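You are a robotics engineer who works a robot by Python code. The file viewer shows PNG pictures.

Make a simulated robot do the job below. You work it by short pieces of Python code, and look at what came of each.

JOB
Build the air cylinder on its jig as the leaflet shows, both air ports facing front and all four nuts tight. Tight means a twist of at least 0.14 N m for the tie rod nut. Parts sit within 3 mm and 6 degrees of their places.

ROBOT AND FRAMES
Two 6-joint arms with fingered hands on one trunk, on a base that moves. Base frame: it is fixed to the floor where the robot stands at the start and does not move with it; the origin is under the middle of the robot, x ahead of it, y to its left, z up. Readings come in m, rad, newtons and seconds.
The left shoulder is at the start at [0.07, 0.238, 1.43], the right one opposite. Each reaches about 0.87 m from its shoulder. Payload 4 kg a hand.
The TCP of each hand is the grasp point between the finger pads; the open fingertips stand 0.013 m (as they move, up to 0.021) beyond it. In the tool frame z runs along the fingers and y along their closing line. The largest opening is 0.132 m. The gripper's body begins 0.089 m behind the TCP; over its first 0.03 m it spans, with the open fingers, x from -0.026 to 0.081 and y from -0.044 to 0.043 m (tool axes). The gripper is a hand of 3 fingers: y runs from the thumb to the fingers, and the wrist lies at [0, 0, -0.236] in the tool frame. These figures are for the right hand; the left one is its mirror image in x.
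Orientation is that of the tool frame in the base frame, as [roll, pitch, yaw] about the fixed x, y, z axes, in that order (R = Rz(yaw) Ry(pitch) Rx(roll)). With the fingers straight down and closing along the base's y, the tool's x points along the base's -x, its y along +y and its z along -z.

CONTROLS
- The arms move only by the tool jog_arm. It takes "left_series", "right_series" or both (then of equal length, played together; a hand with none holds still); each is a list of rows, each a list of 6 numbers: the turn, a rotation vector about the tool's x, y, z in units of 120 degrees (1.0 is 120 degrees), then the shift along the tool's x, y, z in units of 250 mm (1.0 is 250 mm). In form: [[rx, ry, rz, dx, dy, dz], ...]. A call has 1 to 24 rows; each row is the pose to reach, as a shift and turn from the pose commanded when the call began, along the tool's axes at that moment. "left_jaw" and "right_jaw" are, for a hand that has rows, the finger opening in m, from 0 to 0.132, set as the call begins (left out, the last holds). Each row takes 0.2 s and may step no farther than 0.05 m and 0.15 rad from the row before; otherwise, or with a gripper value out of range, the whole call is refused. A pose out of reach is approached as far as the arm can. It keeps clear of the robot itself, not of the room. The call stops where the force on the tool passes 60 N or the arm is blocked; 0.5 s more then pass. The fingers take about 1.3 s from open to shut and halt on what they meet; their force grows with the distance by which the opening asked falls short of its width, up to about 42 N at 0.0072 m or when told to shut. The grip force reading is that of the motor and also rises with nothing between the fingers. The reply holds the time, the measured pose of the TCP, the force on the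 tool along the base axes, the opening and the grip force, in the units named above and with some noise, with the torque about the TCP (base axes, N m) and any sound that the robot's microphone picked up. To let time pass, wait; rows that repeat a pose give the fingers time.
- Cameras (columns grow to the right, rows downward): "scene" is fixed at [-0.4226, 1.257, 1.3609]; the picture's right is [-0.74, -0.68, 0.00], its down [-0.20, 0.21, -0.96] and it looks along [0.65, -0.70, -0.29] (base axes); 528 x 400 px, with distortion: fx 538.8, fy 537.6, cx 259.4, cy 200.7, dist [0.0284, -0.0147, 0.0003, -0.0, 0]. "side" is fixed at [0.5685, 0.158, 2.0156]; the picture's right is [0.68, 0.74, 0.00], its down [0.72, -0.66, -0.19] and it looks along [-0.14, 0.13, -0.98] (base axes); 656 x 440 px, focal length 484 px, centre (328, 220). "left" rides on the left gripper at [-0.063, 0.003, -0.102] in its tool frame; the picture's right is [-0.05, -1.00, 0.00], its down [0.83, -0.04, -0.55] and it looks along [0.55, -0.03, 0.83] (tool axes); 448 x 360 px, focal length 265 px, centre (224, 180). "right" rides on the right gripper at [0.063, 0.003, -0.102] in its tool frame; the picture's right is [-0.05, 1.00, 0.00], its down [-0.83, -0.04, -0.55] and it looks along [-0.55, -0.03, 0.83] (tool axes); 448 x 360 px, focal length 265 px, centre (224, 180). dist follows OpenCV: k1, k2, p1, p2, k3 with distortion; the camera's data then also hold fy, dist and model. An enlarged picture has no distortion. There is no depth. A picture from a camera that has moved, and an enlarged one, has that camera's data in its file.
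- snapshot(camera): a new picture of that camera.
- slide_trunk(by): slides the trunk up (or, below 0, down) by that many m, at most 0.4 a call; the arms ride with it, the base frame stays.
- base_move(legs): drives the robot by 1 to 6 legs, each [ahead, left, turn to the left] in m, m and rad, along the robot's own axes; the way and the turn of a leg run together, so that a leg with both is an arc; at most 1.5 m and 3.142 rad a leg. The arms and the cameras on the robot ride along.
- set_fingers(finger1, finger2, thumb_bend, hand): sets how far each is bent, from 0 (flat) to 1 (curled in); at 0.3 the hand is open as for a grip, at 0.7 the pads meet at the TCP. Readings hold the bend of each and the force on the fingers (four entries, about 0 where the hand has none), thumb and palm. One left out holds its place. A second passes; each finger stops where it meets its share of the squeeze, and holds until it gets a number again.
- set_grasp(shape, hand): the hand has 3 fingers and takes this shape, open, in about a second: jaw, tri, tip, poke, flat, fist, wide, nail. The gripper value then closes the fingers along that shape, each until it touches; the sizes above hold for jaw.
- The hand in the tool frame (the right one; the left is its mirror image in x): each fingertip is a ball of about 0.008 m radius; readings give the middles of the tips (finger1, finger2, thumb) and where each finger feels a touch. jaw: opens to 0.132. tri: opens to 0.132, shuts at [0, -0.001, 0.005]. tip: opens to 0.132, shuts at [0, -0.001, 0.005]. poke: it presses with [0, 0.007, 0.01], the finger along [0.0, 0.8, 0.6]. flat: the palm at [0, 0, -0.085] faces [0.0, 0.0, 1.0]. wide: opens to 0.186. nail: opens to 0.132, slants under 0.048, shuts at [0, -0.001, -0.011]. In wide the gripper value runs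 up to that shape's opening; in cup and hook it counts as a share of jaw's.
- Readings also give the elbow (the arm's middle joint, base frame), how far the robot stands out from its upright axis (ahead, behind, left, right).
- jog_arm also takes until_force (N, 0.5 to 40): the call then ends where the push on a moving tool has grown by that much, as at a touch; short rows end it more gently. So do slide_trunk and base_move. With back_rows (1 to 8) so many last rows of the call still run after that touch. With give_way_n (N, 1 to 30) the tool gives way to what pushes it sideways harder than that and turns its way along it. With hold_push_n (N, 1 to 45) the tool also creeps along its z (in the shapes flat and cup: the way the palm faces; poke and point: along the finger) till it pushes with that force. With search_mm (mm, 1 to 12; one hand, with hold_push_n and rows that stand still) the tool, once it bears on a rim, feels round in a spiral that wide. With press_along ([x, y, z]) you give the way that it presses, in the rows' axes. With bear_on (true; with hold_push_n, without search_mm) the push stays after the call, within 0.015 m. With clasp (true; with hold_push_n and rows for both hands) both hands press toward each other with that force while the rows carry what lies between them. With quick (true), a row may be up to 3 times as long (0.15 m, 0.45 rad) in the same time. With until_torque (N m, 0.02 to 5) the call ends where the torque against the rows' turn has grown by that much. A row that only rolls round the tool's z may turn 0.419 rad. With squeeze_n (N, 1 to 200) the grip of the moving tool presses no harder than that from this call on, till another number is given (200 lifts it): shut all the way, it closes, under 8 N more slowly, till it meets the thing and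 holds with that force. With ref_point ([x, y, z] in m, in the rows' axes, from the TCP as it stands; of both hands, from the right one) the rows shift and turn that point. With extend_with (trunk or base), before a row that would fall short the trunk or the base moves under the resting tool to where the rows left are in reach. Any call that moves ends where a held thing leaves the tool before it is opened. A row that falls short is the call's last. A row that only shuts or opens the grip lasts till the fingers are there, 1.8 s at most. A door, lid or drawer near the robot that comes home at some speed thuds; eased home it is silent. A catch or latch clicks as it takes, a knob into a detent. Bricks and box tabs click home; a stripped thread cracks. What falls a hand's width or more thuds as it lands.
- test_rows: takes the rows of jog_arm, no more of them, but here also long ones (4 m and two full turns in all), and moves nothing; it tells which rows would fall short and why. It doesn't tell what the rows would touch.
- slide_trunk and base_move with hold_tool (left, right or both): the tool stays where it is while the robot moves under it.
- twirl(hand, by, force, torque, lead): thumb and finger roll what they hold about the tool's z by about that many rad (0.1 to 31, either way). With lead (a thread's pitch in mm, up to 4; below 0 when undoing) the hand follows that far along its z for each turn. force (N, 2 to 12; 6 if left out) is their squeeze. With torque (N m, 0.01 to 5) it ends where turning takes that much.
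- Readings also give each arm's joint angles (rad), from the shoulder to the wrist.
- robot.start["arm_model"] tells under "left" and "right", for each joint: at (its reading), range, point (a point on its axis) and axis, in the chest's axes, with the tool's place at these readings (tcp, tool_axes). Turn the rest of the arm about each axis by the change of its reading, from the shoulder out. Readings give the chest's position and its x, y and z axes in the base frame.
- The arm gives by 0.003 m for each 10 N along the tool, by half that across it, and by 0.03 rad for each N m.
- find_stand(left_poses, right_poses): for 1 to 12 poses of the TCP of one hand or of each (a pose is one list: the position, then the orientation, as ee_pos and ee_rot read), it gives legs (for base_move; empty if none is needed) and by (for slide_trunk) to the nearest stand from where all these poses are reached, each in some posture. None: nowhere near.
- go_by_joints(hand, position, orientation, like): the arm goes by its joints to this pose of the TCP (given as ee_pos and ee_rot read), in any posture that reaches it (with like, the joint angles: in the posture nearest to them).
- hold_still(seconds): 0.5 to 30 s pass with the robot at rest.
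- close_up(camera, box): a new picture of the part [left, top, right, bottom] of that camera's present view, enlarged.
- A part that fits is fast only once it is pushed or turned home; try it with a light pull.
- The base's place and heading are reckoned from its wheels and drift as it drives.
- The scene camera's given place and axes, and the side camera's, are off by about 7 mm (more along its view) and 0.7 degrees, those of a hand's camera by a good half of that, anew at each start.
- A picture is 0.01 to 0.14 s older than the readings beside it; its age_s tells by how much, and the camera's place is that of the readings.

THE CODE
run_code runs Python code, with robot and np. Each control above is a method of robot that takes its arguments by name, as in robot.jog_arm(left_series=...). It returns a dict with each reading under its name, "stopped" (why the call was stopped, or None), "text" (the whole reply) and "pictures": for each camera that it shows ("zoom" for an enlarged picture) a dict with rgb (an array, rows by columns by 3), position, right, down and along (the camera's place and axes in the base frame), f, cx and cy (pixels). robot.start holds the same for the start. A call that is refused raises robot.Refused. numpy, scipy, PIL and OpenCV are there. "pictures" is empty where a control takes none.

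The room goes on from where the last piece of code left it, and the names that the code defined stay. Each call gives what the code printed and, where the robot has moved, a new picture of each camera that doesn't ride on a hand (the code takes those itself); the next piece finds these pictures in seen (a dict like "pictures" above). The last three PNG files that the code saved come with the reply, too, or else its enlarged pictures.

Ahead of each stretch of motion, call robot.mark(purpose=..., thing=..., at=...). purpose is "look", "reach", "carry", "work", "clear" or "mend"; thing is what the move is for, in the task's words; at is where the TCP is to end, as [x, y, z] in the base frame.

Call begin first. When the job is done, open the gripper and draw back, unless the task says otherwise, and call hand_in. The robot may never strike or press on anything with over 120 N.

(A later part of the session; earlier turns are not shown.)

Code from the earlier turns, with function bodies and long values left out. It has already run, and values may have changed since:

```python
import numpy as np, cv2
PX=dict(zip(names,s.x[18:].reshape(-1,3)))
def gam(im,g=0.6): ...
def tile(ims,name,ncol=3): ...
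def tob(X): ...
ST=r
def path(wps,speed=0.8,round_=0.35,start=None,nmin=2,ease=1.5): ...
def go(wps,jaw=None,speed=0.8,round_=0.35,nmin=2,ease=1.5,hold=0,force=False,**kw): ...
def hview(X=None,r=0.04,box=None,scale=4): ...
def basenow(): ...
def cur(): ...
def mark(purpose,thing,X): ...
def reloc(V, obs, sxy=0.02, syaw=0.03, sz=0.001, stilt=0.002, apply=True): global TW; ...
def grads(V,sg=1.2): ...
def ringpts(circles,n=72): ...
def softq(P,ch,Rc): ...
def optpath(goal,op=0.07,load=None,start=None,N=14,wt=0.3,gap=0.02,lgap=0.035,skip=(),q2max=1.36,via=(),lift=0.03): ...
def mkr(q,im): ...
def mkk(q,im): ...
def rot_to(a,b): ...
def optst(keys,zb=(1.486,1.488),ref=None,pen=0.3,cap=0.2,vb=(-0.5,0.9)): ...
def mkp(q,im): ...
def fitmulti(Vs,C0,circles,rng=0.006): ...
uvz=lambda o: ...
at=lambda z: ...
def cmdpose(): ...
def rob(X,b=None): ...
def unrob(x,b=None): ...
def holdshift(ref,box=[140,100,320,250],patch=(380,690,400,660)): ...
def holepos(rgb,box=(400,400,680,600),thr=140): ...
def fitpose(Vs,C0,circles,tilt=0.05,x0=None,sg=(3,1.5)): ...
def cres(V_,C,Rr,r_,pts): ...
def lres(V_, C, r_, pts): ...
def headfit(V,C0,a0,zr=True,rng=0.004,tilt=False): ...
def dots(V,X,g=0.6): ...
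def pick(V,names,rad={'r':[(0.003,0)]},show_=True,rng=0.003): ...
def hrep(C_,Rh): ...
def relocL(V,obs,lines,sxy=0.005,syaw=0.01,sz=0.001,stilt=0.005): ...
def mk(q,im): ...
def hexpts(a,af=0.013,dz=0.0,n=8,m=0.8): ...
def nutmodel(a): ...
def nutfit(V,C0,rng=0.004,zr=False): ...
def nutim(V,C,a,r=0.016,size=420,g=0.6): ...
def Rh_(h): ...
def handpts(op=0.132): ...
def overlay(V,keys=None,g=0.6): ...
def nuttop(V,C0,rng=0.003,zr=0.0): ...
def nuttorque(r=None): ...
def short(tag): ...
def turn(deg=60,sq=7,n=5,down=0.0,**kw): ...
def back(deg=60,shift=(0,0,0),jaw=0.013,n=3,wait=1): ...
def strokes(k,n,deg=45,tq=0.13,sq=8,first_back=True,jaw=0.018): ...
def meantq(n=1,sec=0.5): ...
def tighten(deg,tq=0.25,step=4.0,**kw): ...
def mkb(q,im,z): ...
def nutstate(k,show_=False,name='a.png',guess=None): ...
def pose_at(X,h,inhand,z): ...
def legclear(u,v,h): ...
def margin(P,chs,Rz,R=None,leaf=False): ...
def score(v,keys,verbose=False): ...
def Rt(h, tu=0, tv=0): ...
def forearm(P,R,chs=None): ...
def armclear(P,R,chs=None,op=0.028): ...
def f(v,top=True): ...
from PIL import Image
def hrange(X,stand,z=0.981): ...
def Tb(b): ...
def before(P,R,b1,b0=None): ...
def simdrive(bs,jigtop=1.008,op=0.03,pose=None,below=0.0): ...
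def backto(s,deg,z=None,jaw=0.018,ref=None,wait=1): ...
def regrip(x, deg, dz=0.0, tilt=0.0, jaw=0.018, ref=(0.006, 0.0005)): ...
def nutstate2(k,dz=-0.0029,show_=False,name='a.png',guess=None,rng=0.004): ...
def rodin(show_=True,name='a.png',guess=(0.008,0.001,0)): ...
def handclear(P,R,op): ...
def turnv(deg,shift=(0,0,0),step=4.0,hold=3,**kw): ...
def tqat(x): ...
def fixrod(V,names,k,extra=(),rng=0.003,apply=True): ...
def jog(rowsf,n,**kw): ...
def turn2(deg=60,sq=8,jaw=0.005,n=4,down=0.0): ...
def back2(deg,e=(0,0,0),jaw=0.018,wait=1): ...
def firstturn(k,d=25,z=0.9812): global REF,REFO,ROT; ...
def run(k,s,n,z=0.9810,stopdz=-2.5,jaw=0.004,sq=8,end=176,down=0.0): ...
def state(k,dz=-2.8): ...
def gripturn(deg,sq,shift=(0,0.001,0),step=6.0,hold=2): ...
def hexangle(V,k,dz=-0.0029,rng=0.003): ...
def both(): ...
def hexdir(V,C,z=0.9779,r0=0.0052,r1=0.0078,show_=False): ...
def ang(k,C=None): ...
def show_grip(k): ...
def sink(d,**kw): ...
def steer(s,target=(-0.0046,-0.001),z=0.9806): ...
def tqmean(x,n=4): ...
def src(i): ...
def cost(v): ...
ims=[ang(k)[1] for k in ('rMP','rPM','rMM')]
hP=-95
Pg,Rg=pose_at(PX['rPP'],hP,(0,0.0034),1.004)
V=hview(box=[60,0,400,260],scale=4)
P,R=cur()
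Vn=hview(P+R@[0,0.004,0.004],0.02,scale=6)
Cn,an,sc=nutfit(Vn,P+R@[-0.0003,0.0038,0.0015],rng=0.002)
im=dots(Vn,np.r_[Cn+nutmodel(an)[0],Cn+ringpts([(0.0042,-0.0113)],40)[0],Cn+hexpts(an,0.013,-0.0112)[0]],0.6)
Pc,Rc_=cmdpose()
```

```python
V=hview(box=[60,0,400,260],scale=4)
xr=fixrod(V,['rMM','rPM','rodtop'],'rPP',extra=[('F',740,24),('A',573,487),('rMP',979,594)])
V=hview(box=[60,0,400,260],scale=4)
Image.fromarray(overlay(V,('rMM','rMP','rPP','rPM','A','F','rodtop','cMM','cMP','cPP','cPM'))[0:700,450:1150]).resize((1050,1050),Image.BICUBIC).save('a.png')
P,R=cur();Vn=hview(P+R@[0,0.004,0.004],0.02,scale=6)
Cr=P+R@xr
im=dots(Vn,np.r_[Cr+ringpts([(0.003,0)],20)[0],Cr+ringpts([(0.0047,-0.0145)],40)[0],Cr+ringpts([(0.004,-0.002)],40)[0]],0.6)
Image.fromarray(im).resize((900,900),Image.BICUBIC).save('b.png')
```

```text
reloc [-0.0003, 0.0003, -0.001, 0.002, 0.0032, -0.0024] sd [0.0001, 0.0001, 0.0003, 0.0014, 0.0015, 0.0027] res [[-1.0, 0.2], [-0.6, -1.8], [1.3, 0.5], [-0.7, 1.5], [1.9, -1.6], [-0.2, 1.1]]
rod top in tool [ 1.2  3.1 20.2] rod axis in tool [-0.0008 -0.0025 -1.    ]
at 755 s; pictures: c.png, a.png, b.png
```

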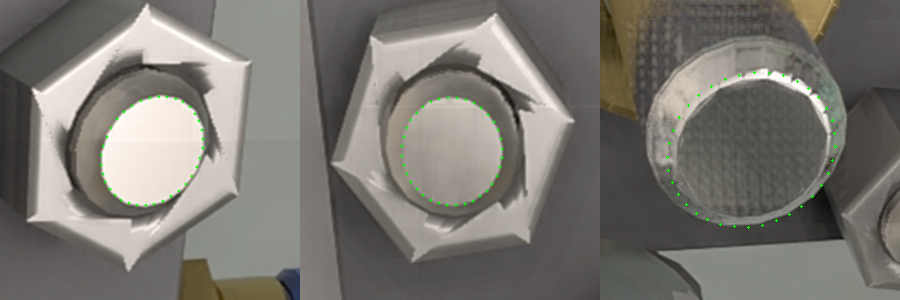

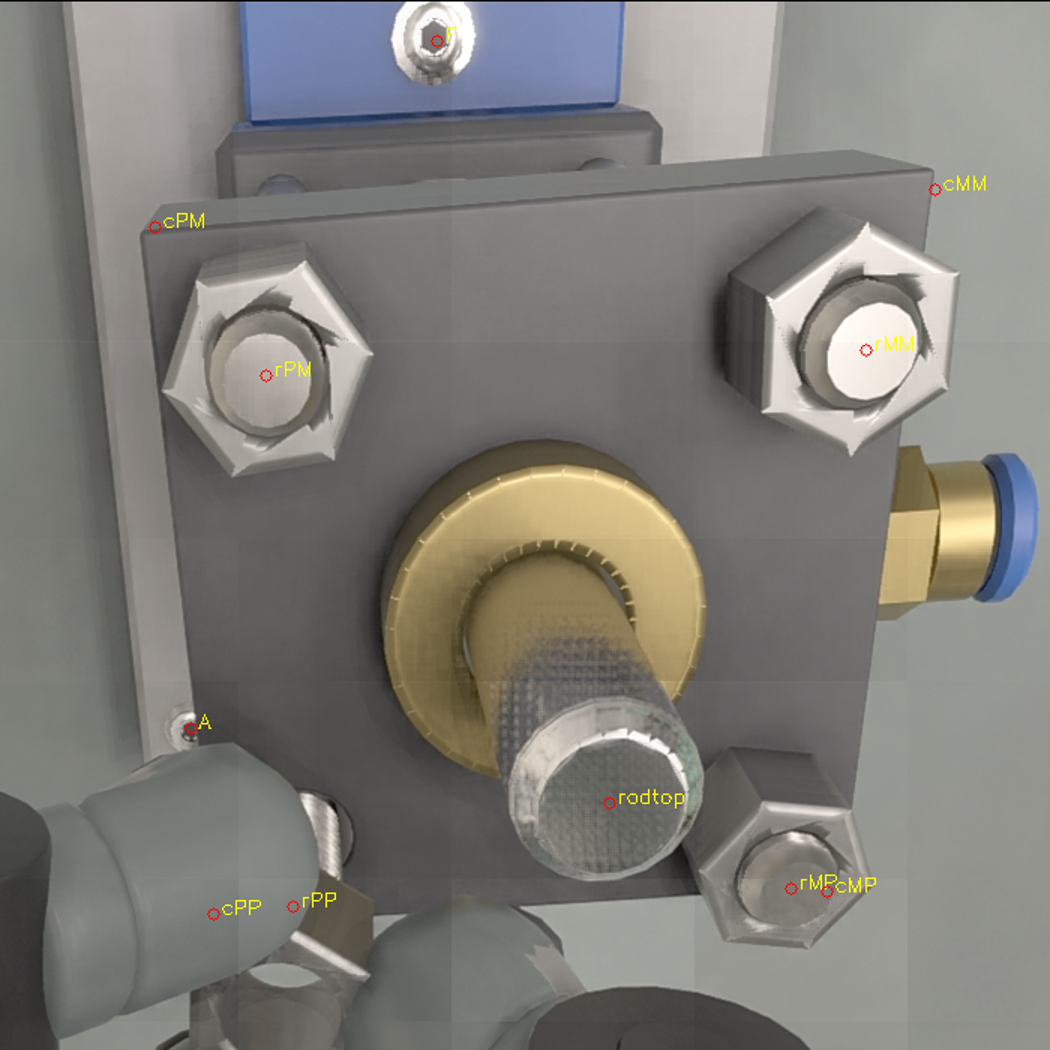

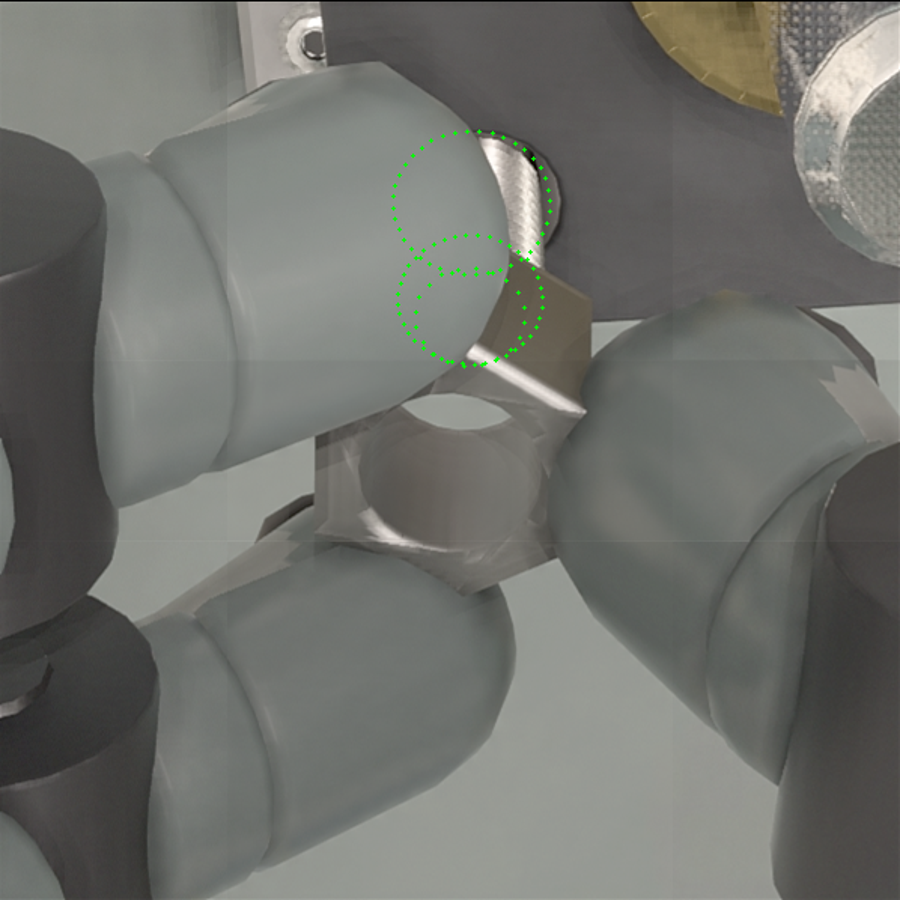

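```python
P,R=cur();Cr=P+R@xr
Pg,Rg=pose_at(Cr,hP,(0.0002,0.0034),0.998)
r=go([(Pg,Rg),(np.r_[Pg[:2],0.983],Rg)],speed=0.06,round_=0.03,until_force=2.5)
P,R=cur();print('rod in tool',(R.T@(Cr-P)*1000).round(1),P,ST.get('left_touch'))
REF=[0.0,0.003,0]
s=nutstate('rPP',True)
```

```text
t 758.3 stop stopped in row 9 (left hand): the force on the tool changed by as much as was asked; the commanded pose now lies on the row's line, as far along as the tool got pos [0.3722, 0.4794, 0.9833] rot [-3.138, 0.002, 1.617] F [-2.3, 0.7, -0.8] T [0.02, -0.02, 0.0] open 0.002 grip 5.8
   ff [4.5, 2.9, 0.1, 0.0, 5.9, 0.0] tips [[-0.0115, 0.0098, 0.0046], [0.0122, 0.0081, 0.0048], [0.0003, -0.0099, 0.0042]] q [-0.321, 0.656, 0.0, 2.005, 0.62, -1.599, 1.581] chest [-0.0766, 0.6844, 1.4851]
   >> left joints allow a turn about the tool's z of: [4.538, -1.396] | stopped in row 9 (left hand): the force on the tool changed by as much as was asked; the commanded pose now lies on the row's line, as far along as the tool got
rod in tool [-1.   2.7  1.2] [0.36226732 0.46500032 0.9833    ] [[-0.0068, 0.0061, 0.005], [0.0059, 0.0039, 0.0047], [-0.0008, -0.0032, 0.0041]]
  axis in tool mm [0.1 3.4 2.3] nut top-rod top 0.53 hex phase -3.3 abs 51.9 phi -140.0 scores 0.77 0.5
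at 758 s; pictures: scene, side, a.png
```

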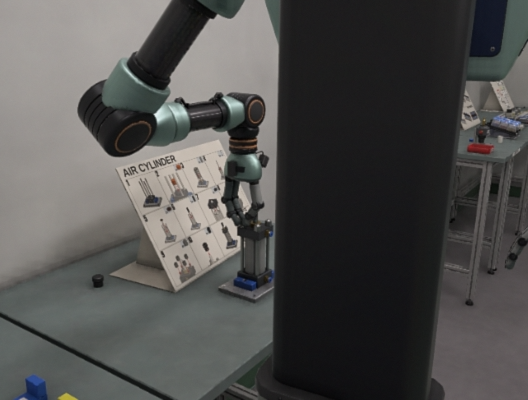

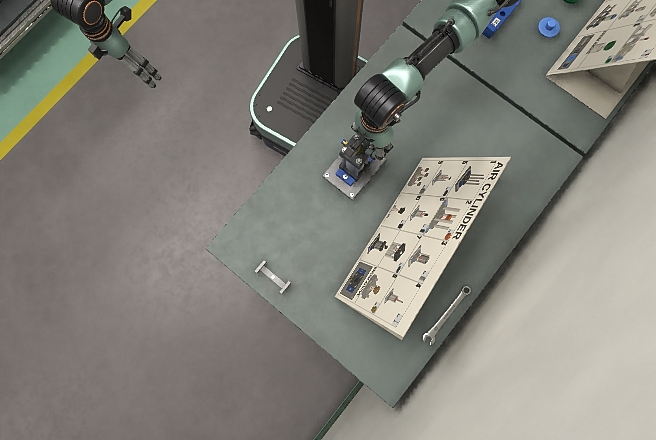

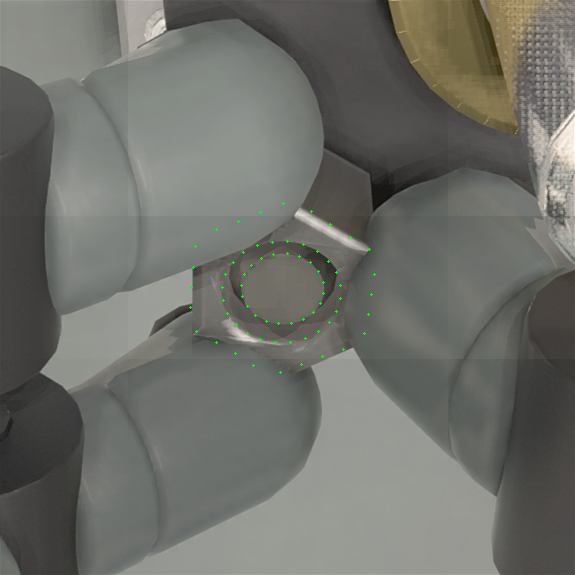

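```python
mark('work','fourth nut: run it down',np.r_[PX['rPP'][:2],0.981])
s=firstturn('rPP',z=0.9815);print(ST.get('left_touch'))
```

```text
turn t 759.5 pos [0.3718, 0.4796, 0.9833] yaw 1.179 F [-3.7, 1.4, 0.6] Tz 0.01 open 0.0023 ff [4.7, 3.0, 0.0, 0.0, 8.2]  
  axis in tool mm [0.3 3.1 2.3] nut top-rod top 0.38 hex phase -1.5 abs 28.6 phi -165.1 scores 0.97 0.58
 back t 761.6 pos [0.3761, 0.4869, 0.9802] yaw 1.591 F [-0.2, -0.3, -0.2] Tz 0.001 open 0.0185 ff [0.1, 0.0, 0.0, 0.1, 0.0]  
  axis in tool mm [-6.5 -1.5 -0.8] nut top-rod top 0.75 hex phase 5.2 abs 32.0 phi -141.5 scores 0.77 0.79
None
at 762 s; pictures: scene, side, a.png
```

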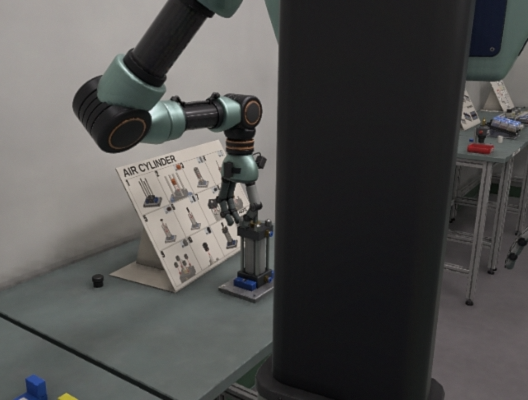

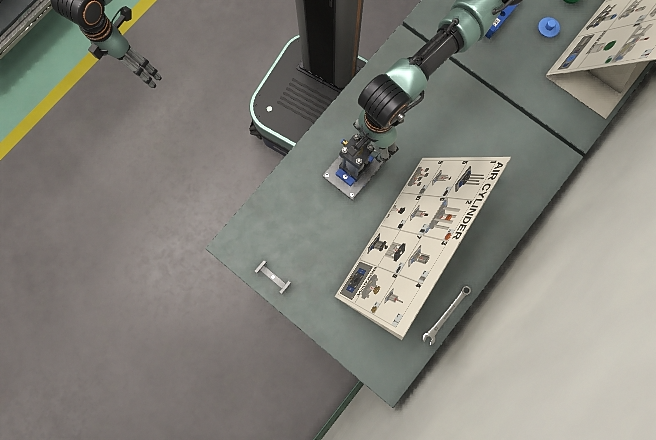

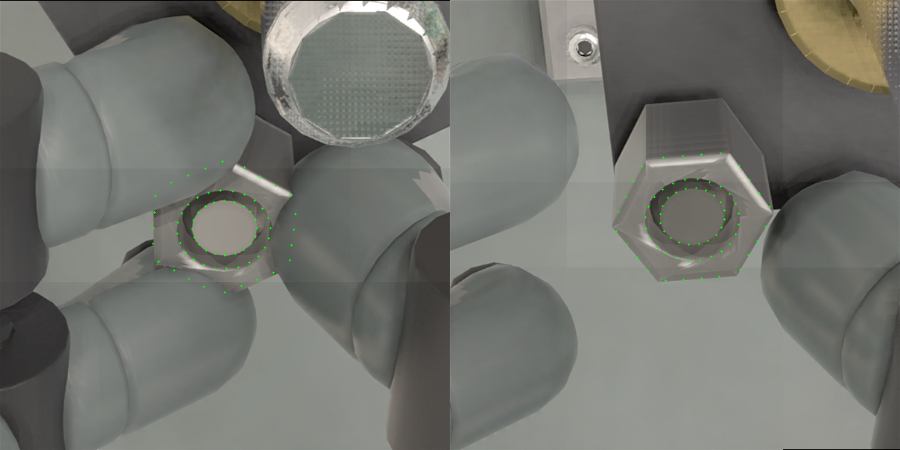

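```python
s=run('rPP',s,3,z=0.9812,down=-0.0012)
```

```text
turn t 764.1 pos [0.3793, 0.4838, 0.9791] yaw 0.846 F [-2.4, 0.8, -0.2] Tz 0.003 open 0.0088 ff [3.0, 0.0, 0.0, 0.1, 5.3]  
  axis in tool mm [-7.3 -0.2 -1.9] nut top-rod top 0.31 hex phase 6.9 abs 51.0 phi 175.8 scores 0.99 0.62
 back t 766.9 pos [0.375, 0.4845, 0.981] yaw 1.884 F [-0.4, 0.3, 0.0] Tz 0.022 open 0.0185 ff [0.1, 0.0, 0.0, 0.0, 0.0]  
  axis in tool mm [-4.7 -1.9 -0. ] nut top-rod top 0.54 hex phase 5.1 abs 48.7 phi -124.7 scores 0.84 0.83
 turn t 769.0 pos [0.3791, 0.483, 0.9818] yaw 0.843 F [-4.6, 0.0, 0.8] Tz 0.019 open 0.0071 ff [4.6, 0.1, 0.1, 0.1, 6.7]  
  axis in tool mm [-5.7 -0.3  0.8] nut top-rod top 0.13 hex phase 4.7 abs 48.7 phi 175.6 scores 1.0 0.62
 back t 772.0 pos [0.3741, 0.4844, 0.9807] yaw 1.866 F [0.3, 0.3, -0.6] Tz -0.012 open 0.0192 ff [0.1, 0.0, 0.0, 0.0, 0.1]  
  axis in tool mm [-4.7 -0.6 -0.3] nut top-rod top 0.31 hex phase 5.4 abs 48.0 phi -125.8 scores 0.87 0.81
 turn t 774.0 pos [0.3803, 0.4833, 0.9832] yaw 0.841 F [-1.9, 0.9, 0.2] Tz -0.039 open 0.009 ff [2.3, 0.0, 0.0, 0.1, 4.4]  
  axis in tool mm [-5.2 -0.7  2.2] nut top-rod top -0.11 hex phase 8.5 abs 52.3 phi 175.5 scores 1.0 0.59
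 back t 776.1 pos [0.3731, 0.4855, 0.9837] yaw 1.896 F [0.3, 0.8, -0.5] Tz -0.003 open 0.017 ff [0.0, 0.0, 0.0, 0.0, 0.0]  
  axis in tool mm [-4.7 -0.8  2.7] nut top-rod top 0.14 hex phase 7.1 abs 51.4 phi -124.1 scores 0.85 0.77
at 776 s; pictures: scene, side, a.png
```

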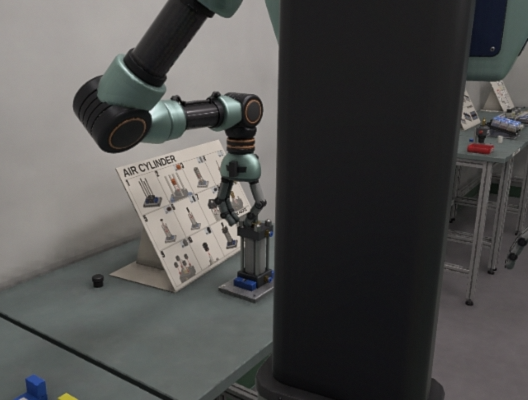

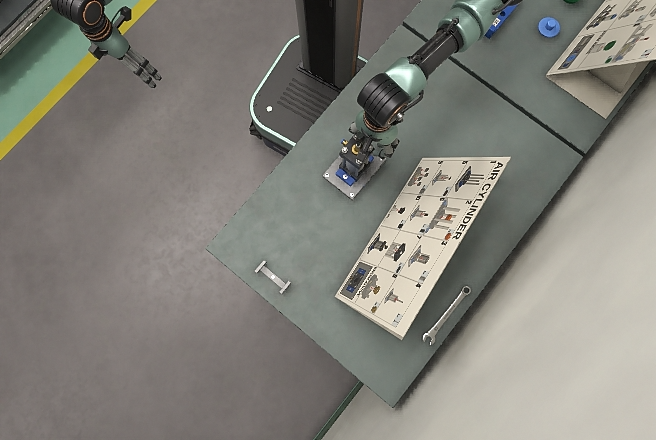

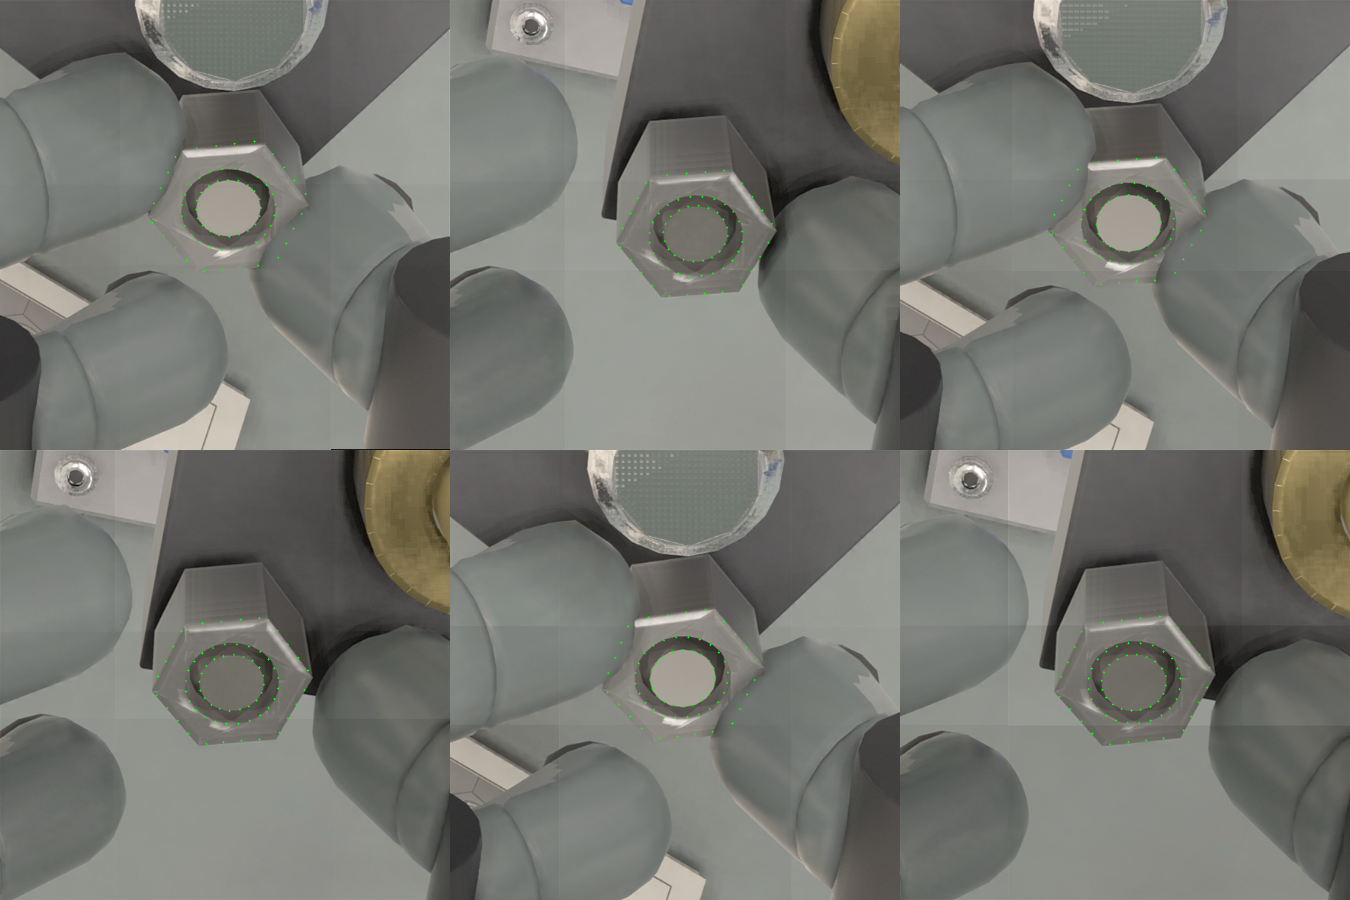

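```python
s=run('rPP',s,7,z=0.9812,down=0.0015)
```

```text
turn t 778.9 pos [0.3792, 0.483, 0.9806] yaw 0.838 F [-3.8, 0.8, 3.8] Tz 0.048 open 0.0095 ff [4.3, 0.1, 0.1, 0.0, 6.1]  
  axis in tool mm [-6.1 -0.4 -0.4] nut top-rod top -0.3 hex phase 4.6 abs 48.3 phi 175.3 scores 1.0 0.61
 back t 781.9 pos [0.3747, 0.4856, 0.9808] yaw 1.865 F [0.3, 0.9, 0.0] Tz 0.017 open 0.0188 ff [0.1, 0.0, 0.0, 0.0, 0.0]  
  axis in tool mm [-5.3 -0.9 -0.2] nut top-rod top -0.1 hex phase 5.8 abs 48.3 phi -125.8 scores 0.85 0.82
 turn t 784.0 pos [0.3786, 0.4828, 0.9797] yaw 0.846 F [-3.2, 0.2, 0.6] Tz 0.014 open 0.0087 ff [3.8, 0.1, 0.0, 0.0, 5.8]  
  axis in tool mm [-6.4 -0.  -1.3] nut top-rod top -0.39 hex phase 4.9 abs 49.0 phi 175.8 scores 0.99 0.64
 back t 786.1 pos [0.3729, 0.4838, 0.9799] yaw 1.866 F [-0.3, 0.2, -0.7] Tz -0.029 open 0.0184 ff [0.0, 0.0, 0.0, 0.0, 0.0]  
  axis in tool mm [-5.4 -0.1 -1.1] nut top-rod top -0.26 hex phase 5.6 abs 48.1 phi -125.8 scores 0.82 0.83
 turn t 788.0 pos [0.3782, 0.484, 0.9806] yaw 0.847 F [-3.4, 0.6, 0.0] Tz -0.014 open 0.0077 ff [4.2, 0.0, 0.0, 0.0, 5.7]  
  axis in tool mm [-6.5 -0.4 -0.4] nut top-rod top -0.67 hex phase 5.5 abs 49.7 phi 175.8 scores 0.99 0.62
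 back t 790.3 pos [0.3738, 0.4843, 0.9811] yaw 1.873 F [0.0, 0.1, 0.4] Tz -0.0 open 0.0164 ff [0.1, 0.0, 0.0, 0.1, 0.0]  
  axis in tool mm [-4.  -0.6  0.1] nut top-rod top -0.48 hex phase 6.1 abs 49.1 phi -125.4 scores 0.86 0.69
 turn t 792.1 pos [0.3787, 0.4815, 0.9806] yaw 0.853 F [-4.3, 0.9, -0.7] Tz 0.011 open 0.0056 ff [3.7, 0.0, 0.0, 0.0, 6.6]  
  axis in tool mm [-5.2 -0.5 -0.4] nut top-rod top -0.83 hex phase 4.9 abs 49.5 phi 176.2 scores 0.99 0.6
 back t 795.0 pos [0.3724, 0.4836, 0.9812] yaw 1.871 F [0.5, 0.4, -0.4] Tz 0.017 open 0.0177 ff [0.1, 0.1, 0.0, 0.0, 0.0]  
  axis in tool mm [-4.3  0.   0.2] nut top-rod top -0.68 hex phase 5.4 abs 48.3 phi -125.5 scores 0.81 0.78
 turn t 796.9 pos [0.378, 0.4837, 0.9793] yaw 0.842 F [-3.2, 0.4, 2.4] Tz 0.035 open 0.0087 ff [4.3, 0.0, 0.1, 0.0, 6.5]  
  axis in tool mm [-5.1  0.1 -1.7] nut top-rod top -1.12 hex phase 2.7 abs 46.6 phi 175.6 scores 0.99 0.6
 back t 799.0 pos [0.3743, 0.486, 0.9812] yaw 1.849 F [-0.3, 0.6, -0.7] Tz 0.011 open 0.0187 ff [0.1, 0.1, 0.0, 0.1, 0.0]  
  axis in tool mm [-4.3 -0.6  0.2] nut top-rod top -0.69 hex phase 6.3 abs 47.9 phi -126.7 scores 0.69 0.69
 turn t 801.2 pos [0.3786, 0.4842, 0.98] yaw 0.85 F [-3.0, 2.0, 0.7] Tz 0.03 open 0.0079 ff [3.4, 0.1, 0.0, 0.0, 6.8]  
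  axis in tool mm [-5.   0.5 -1. ] nut top-rod top -1.33 hex phase 4.2 abs 48.5 phi 176.0 scores 0.99 0.56
 back t 803.3 pos [0.3734, 0.4836, 0.9807] yaw 1.869 F [0.3, 0.3, 0.4] Tz 0.018 open 0.017 ff [0.0, 0.1, 0.0, 0.1, 0.0]  
  axis in tool mm [-4.4 -0.9 -0.3] nut top-rod top -1.0 hex phase 5.3 abs 48.1 phi -125.6 scores 0.7 0.71
 turn t 805.5 pos [0.3795, 0.4827, 0.9793] yaw 0.842 F [-2.3, 1.7, 0.0] Tz 0.026 open 0.0085 ff [2.7, 0.0, 0.1, 0.0, 5.5]  
  axis in tool mm [-6.3 -0.3 -1.7] nut top-rod top -1.35 hex phase 8.3 abs 52.1 phi 175.6 scores 0.98 0.59
 back t 807.6 pos [0.3755, 0.4856, 0.9808] yaw 1.886 F [-1.0, -0.6, 0.0] Tz -0.004 open 0.0181 ff [0.0, 0.0, 0.1, 0.1, 0.1]  
  axis in tool mm [-4.9 -2.4 -0.2] nut top-rod top -1.14 hex phase 6.9 abs 50.6 phi -124.6 scores 0.7 0.69
at 808 s; pictures: scene, side, a.png
```

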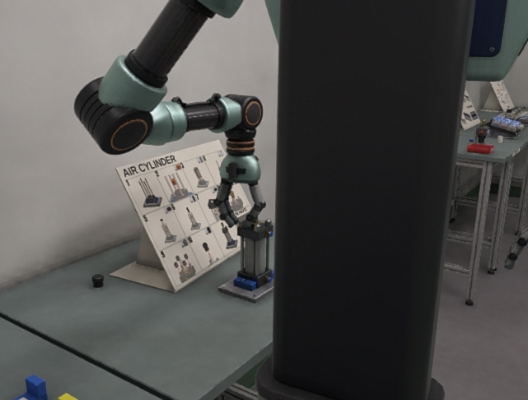

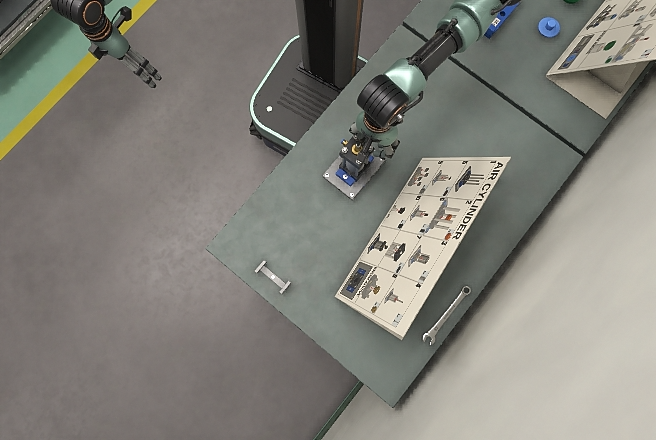

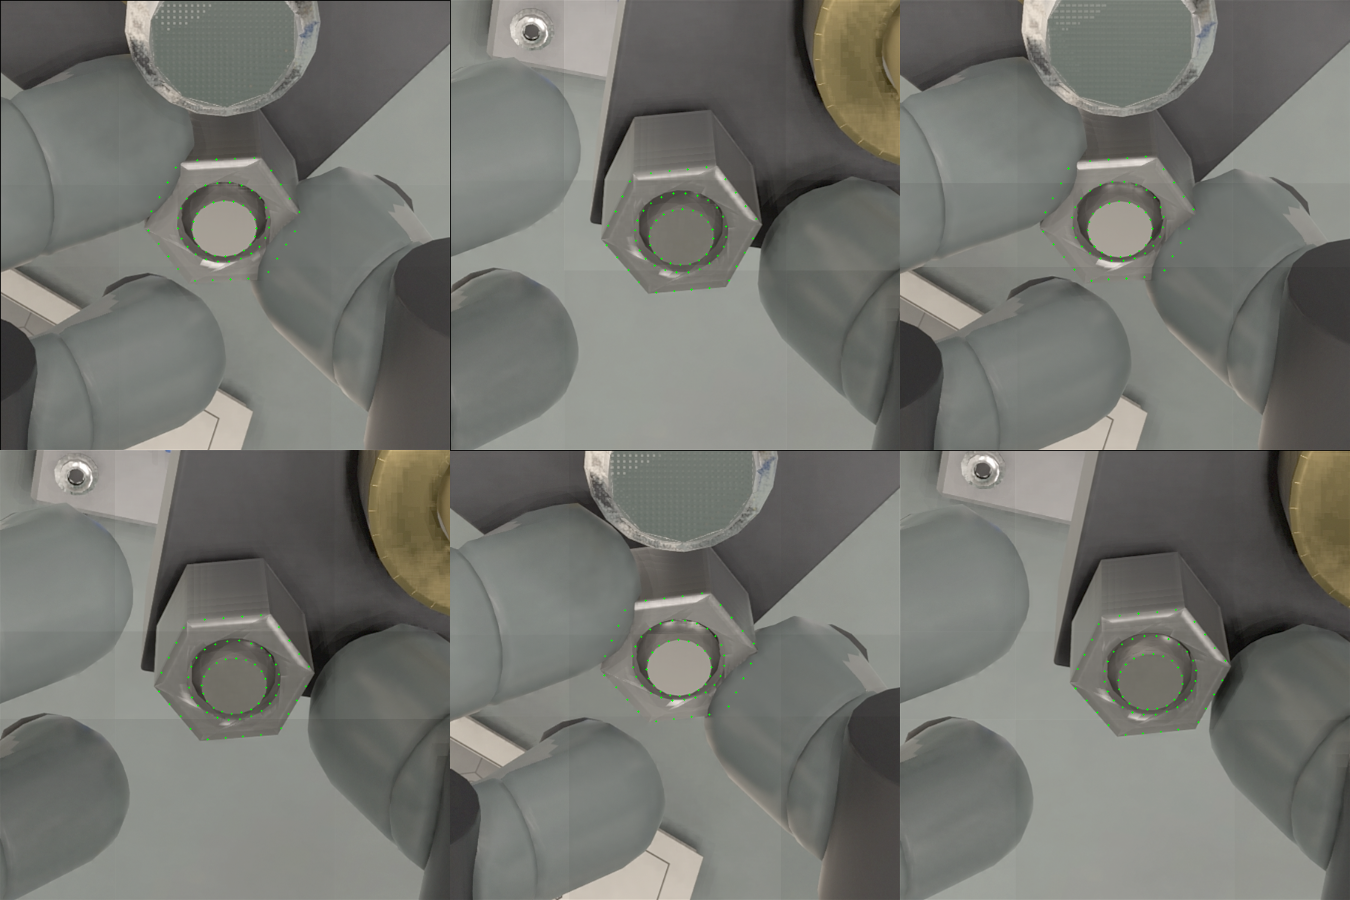

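```python
s=run('rPP',s,6,z=0.9810,stopdz=-2.45)
```

```text
turn t 809.8 pos [0.3781, 0.4829, 0.9798] yaw 0.853 F [-3.3, 0.5, -0.3] Tz -0.005 open 0.0082 ff [3.9, 0.1, 0.1, 0.0, 5.8]  
  axis in tool mm [-6.1  0.  -1.2] nut top-rod top -1.52 hex phase 4.4 abs 48.9 phi 176.2 scores 0.98 0.57
 back t 812.1 pos [0.3762, 0.4855, 0.9795] yaw 1.868 F [-0.1, -0.1, 0.3] Tz 0.031 open 0.0175 ff [0.0, 0.1, 0.0, 0.1, 0.0]  
  axis in tool mm [-4.9 -1.3 -1.5] nut top-rod top -1.41 hex phase 5.7 abs 48.4 phi -125.7 scores 0.69 0.81
 turn t 813.9 pos [0.3787, 0.4844, 0.9796] yaw 0.845 F [-4.3, -0.1, -0.6] Tz -0.023 open 0.0056 ff [4.9, 0.0, 0.0, 0.1, 6.6]  
  axis in tool mm [-6.6 -0.4 -1.4] nut top-rod top -1.69 hex phase 5.6 abs 49.7 phi 175.7 scores 0.97 0.58
 back t 817.0 pos [0.3743, 0.4863, 0.9822] yaw 1.875 F [0.1, -0.1, -0.2] Tz 0.02 open 0.0179 ff [0.0, 0.0, 0.1, 0.0, 0.0]  
  axis in tool mm [-5.4 -1.7  1.2] nut top-rod top -1.56 hex phase 5.8 abs 48.9 phi -125.3 scores 0.66 0.76
 turn t 818.9 pos [0.3804, 0.4842, 0.9807] yaw 0.838 F [-4.1, -0.3, -1.3] Tz 0.026 open 0.0072 ff [4.0, 0.0, 0.0, 0.1, 5.5]  
  axis in tool mm [-7.  -1.1 -0.3] nut top-rod top -1.99 hex phase 4.1 abs 47.7 phi 175.3 scores 0.94 0.53
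 back t 821.6 pos [0.3738, 0.4849, 0.9837] yaw 1.861 F [0.7, 0.0, 0.6] Tz -0.004 open 0.0188 ff [0.1, 0.1, 0.1, 0.0, 0.0]  
  axis in tool mm [-9.2 -2.1  2.7] nut top-rod top 1.51 hex phase -2.2 abs 40.0 phi -126.1 scores 0.44 0.22
at 822 s; pictures: scene, side, a.png
```

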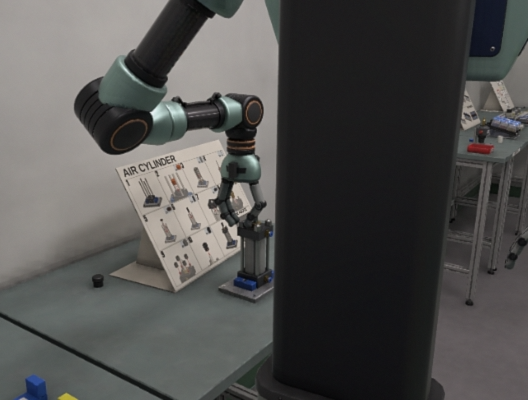

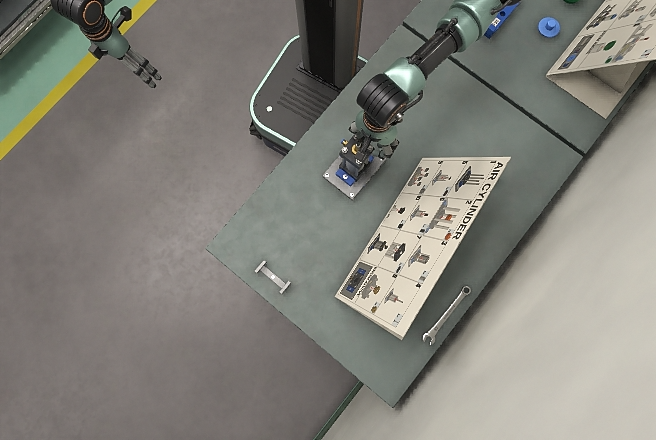

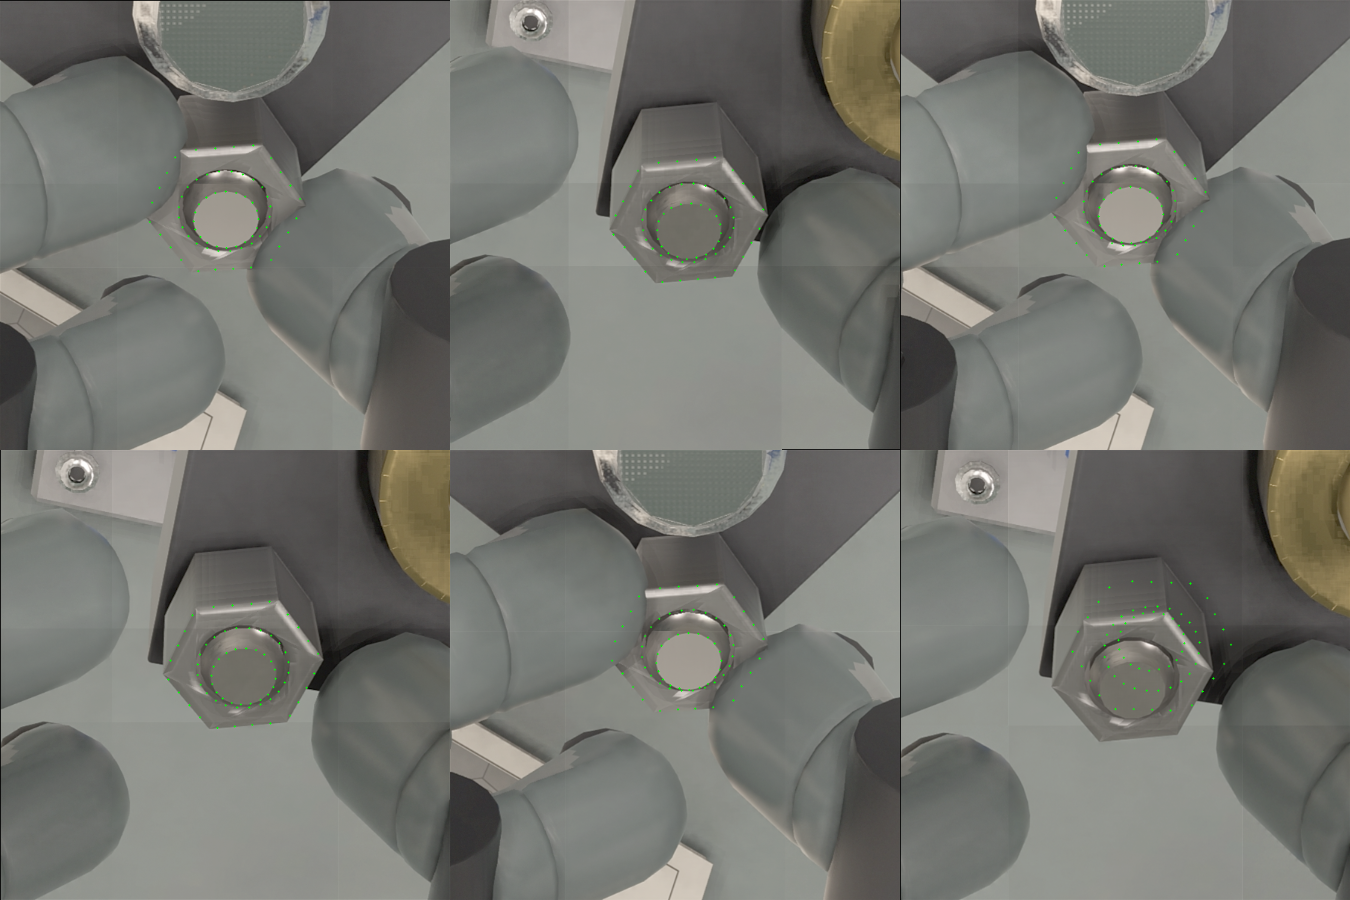

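```python
s=nutstate2('rPP',dz=-0.0018,rng=0.003);tile([s['im']],'b.png')
if abs(s['ph']-6)<6 and np.linalg.norm((s['x']-REF)[:2])<0.0025:
    s['dz']=min(s['dz'],-1.8)
    s=run('rPP',s,3,z=0.9810,stopdz=-2.45,down=0.0015)
```

```text
axis in tool mm [-4.  -0.8  7.7] dz -1.51 hex phase 5.7 abs 47.9 phi -126.1 score 0.64
 turn t 824.1 pos [0.3786, 0.4844, 0.981] yaw 0.84 F [-3.1, 2.7, 2.1] Tz -0.017 open 0.0075 ff [3.1, 0.0, 0.0, 0.1, 6.6]  
  axis in tool mm [-5.  -0.6  5. ] dz -1.95 hex phase 6.4 abs 50.1 phi 175.4 score 0.64
 back t 826.6 pos [0.3727, 0.4853, 0.9804] yaw 1.882 F [-0.6, -0.3, 0.8] Tz 0.014 open 0.0182 ff [0.0, 0.1, 0.0, 0.1, 0.0]  
  axis in tool mm [-4.4  0.1  4.4] dz -1.96 hex phase 6.4 abs 49.8 phi -124.9 score 0.64
 turn t 828.6 pos [0.3784, 0.4835, 0.9795] yaw 0.841 F [-2.3, 1.3, 0.2] Tz 0.024 open 0.0068 ff [4.0, 0.0, 0.0, 0.1, 6.5]  
  axis in tool mm [-5.1  0.5  3.5] dz -2.22 hex phase 5.2 abs 49.0 phi 175.5 score 0.62
 back t 830.8 pos [0.3731, 0.4843, 0.9803] yaw 1.871 F [-1.1, 0.1, 0.1] Tz 0.016 open 0.0182 ff [0.0, 0.0, 0.0, 0.0, 0.0]  
  axis in tool mm [-4.5 -0.3  4.3] dz -2.2 hex phase 5.5 abs 48.3 phi -125.5 score 0.67
 turn t 832.6 pos [0.3773, 0.4829, 0.979] yaw 0.839 F [-3.5, 1.8, 0.1] Tz -0.009 open 0.0075 ff [3.9, 0.1, 0.1, 0.0, 6.6]  
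  axis in tool mm [-5.4  0.3  3. ] dz -2.46 hex phase 3.1 abs 46.8 phi 175.4 score 0.65
 back t 834.7 pos [0.3717, 0.485, 0.9804] yaw 1.856 F [0.7, 0.7, 0.7] Tz -0.005 open 0.018 ff [0.0, 0.0, 0.0, 0.1, 0.0]  
  axis in tool mm [-5.4  0.3  4.4] dz -2.4 hex phase 5.9 abs 47.9 phi -126.3 score 0.67
at 835 s; pictures: scene, side, b.png, a.png
```

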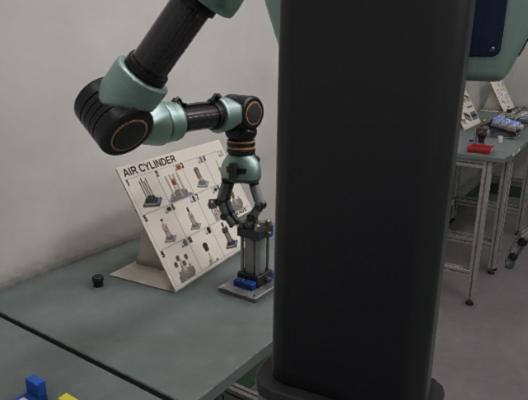

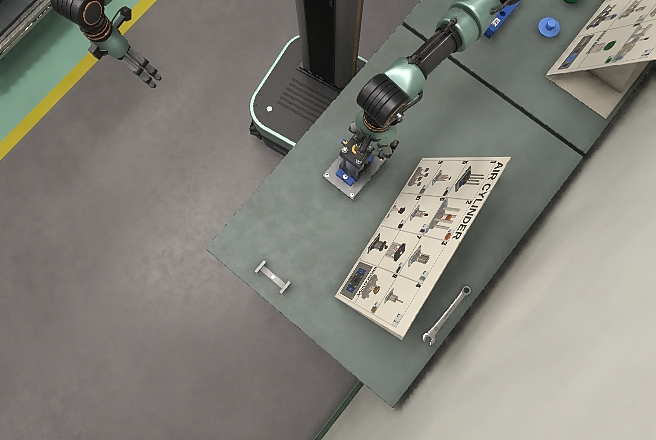

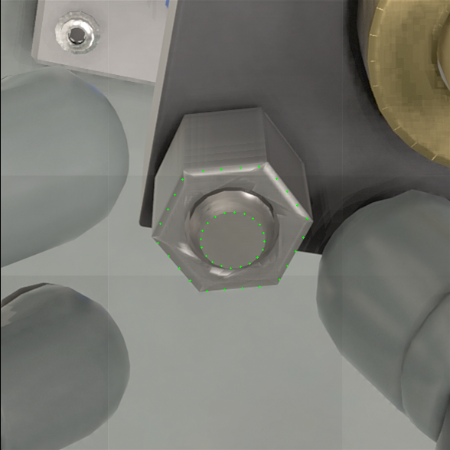

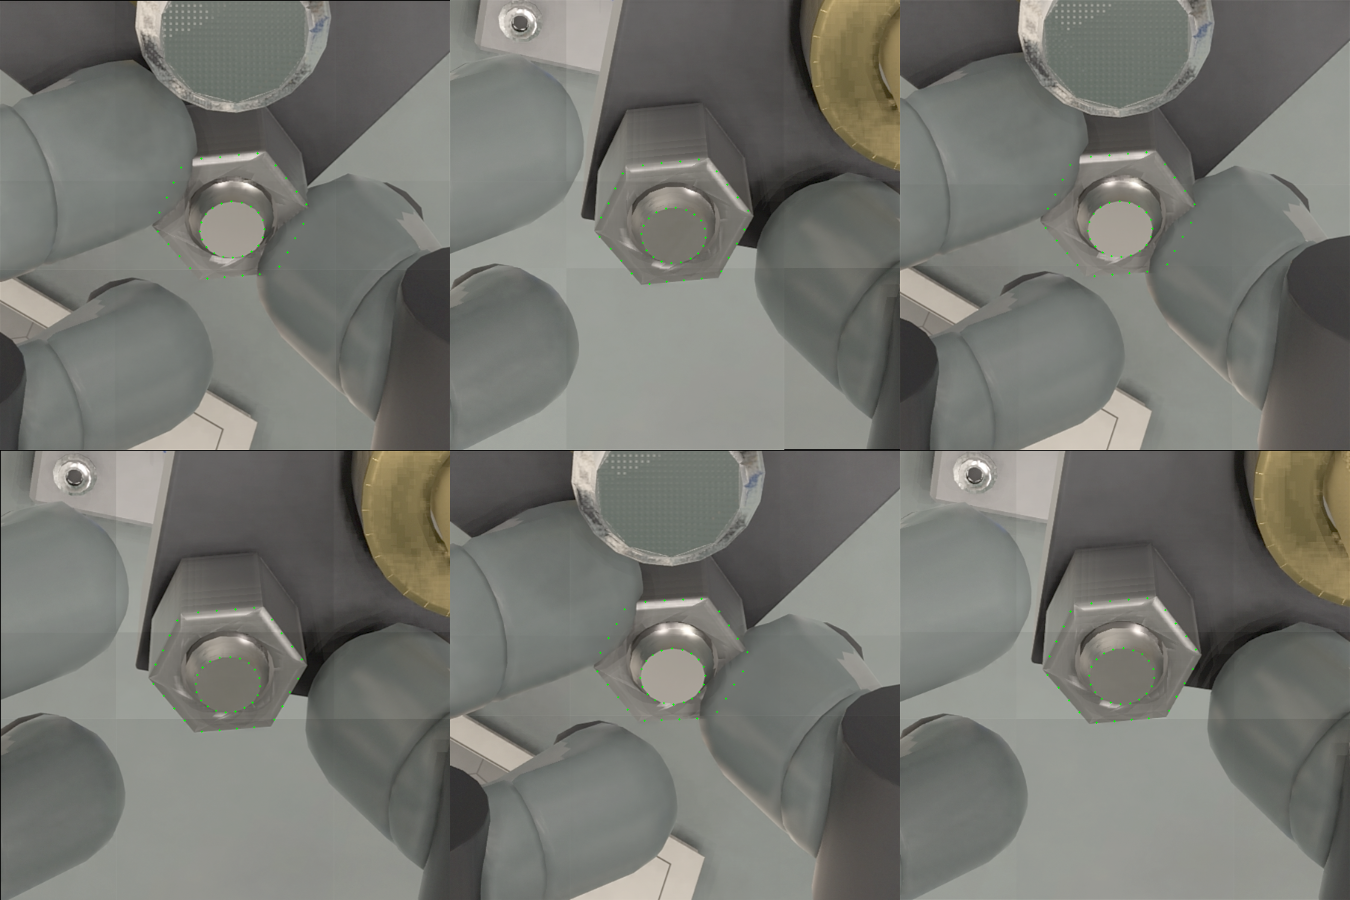

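```python
s=run('rPP',s,1,z=0.9808,stopdz=-2.9);print(cur()[0],ST.get('left_touch'));cmdpose()
```

```text
turn t 836.9 pos [0.3789, 0.4834, 0.978] yaw 0.837 F [-1.4, 1.7, -0.2] Tz 0.032 open 0.0067 ff [1.7, 0.0, 0.0, 0.1, 4.1]  
  axis in tool mm [-5.8 -0.1  2. ] dz -2.64 hex phase 1.7 abs 45.2 phi 175.3 score 0.55
 back t 839.6 pos [0.3737, 0.4857, 0.9802] yaw 1.842 F [0.7, -0.3, 0.0] Tz -0.033 open 0.0186 ff [0.0, 0.1, 0.1, 0.0, 0.0]  
  axis in tool mm [-5.3 -0.7  4.2] dz -2.66 hex phase 9.2 abs 50.3 phi -127.1 score 0.73
[0.36369219 0.47131773 0.9802    ] None
cmd-meas mm [-0.6 -1.2 -0.1] mrad [-2.1  1.1 -2.3] rms 0.75
at 840 s; pictures: scene, side, a.png
```

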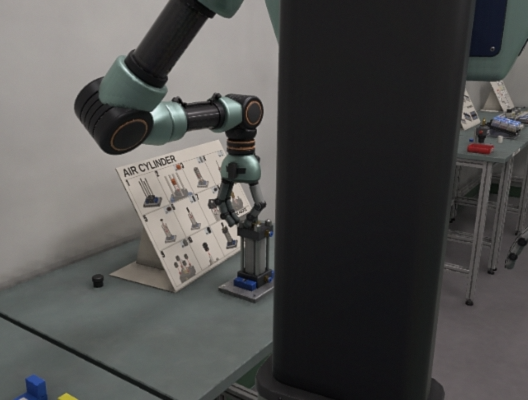

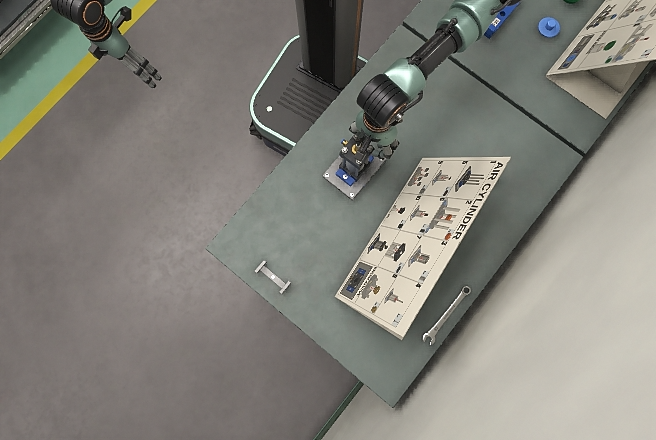

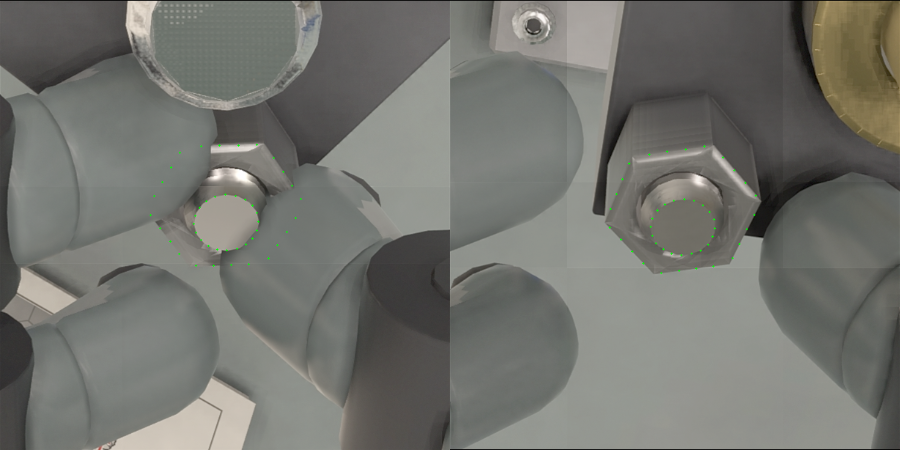

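```python
P,R=cur()
for op in (0.018,0.022,0.026,0.03):
    print(op,handclear(P,R,op))
V=hview(box=[100,60,400,300],scale=4);Image.fromarray(gam(V['rgb'],0.8)).save('a.png');print(ST['left_fingertips'])
```

```text
0.018 [0.0103 0.0047 0.0297 0.001  0.0022 0.0271]
0.022 [ 0.0105  0.0043  0.0292 -0.0008  0.0041  0.0282]
0.026 [ 0.0104  0.004   0.0288 -0.0024  0.006   0.0294]
0.03 [ 0.0103  0.0039  0.0284 -0.0036  0.0079  0.0307]
[[-0.0122, 0.0171, 0.0052], [0.012, 0.0175, 0.0052], [0.0002, -0.0173, 0.0036]]
at 840 s; pictures: a.png
```

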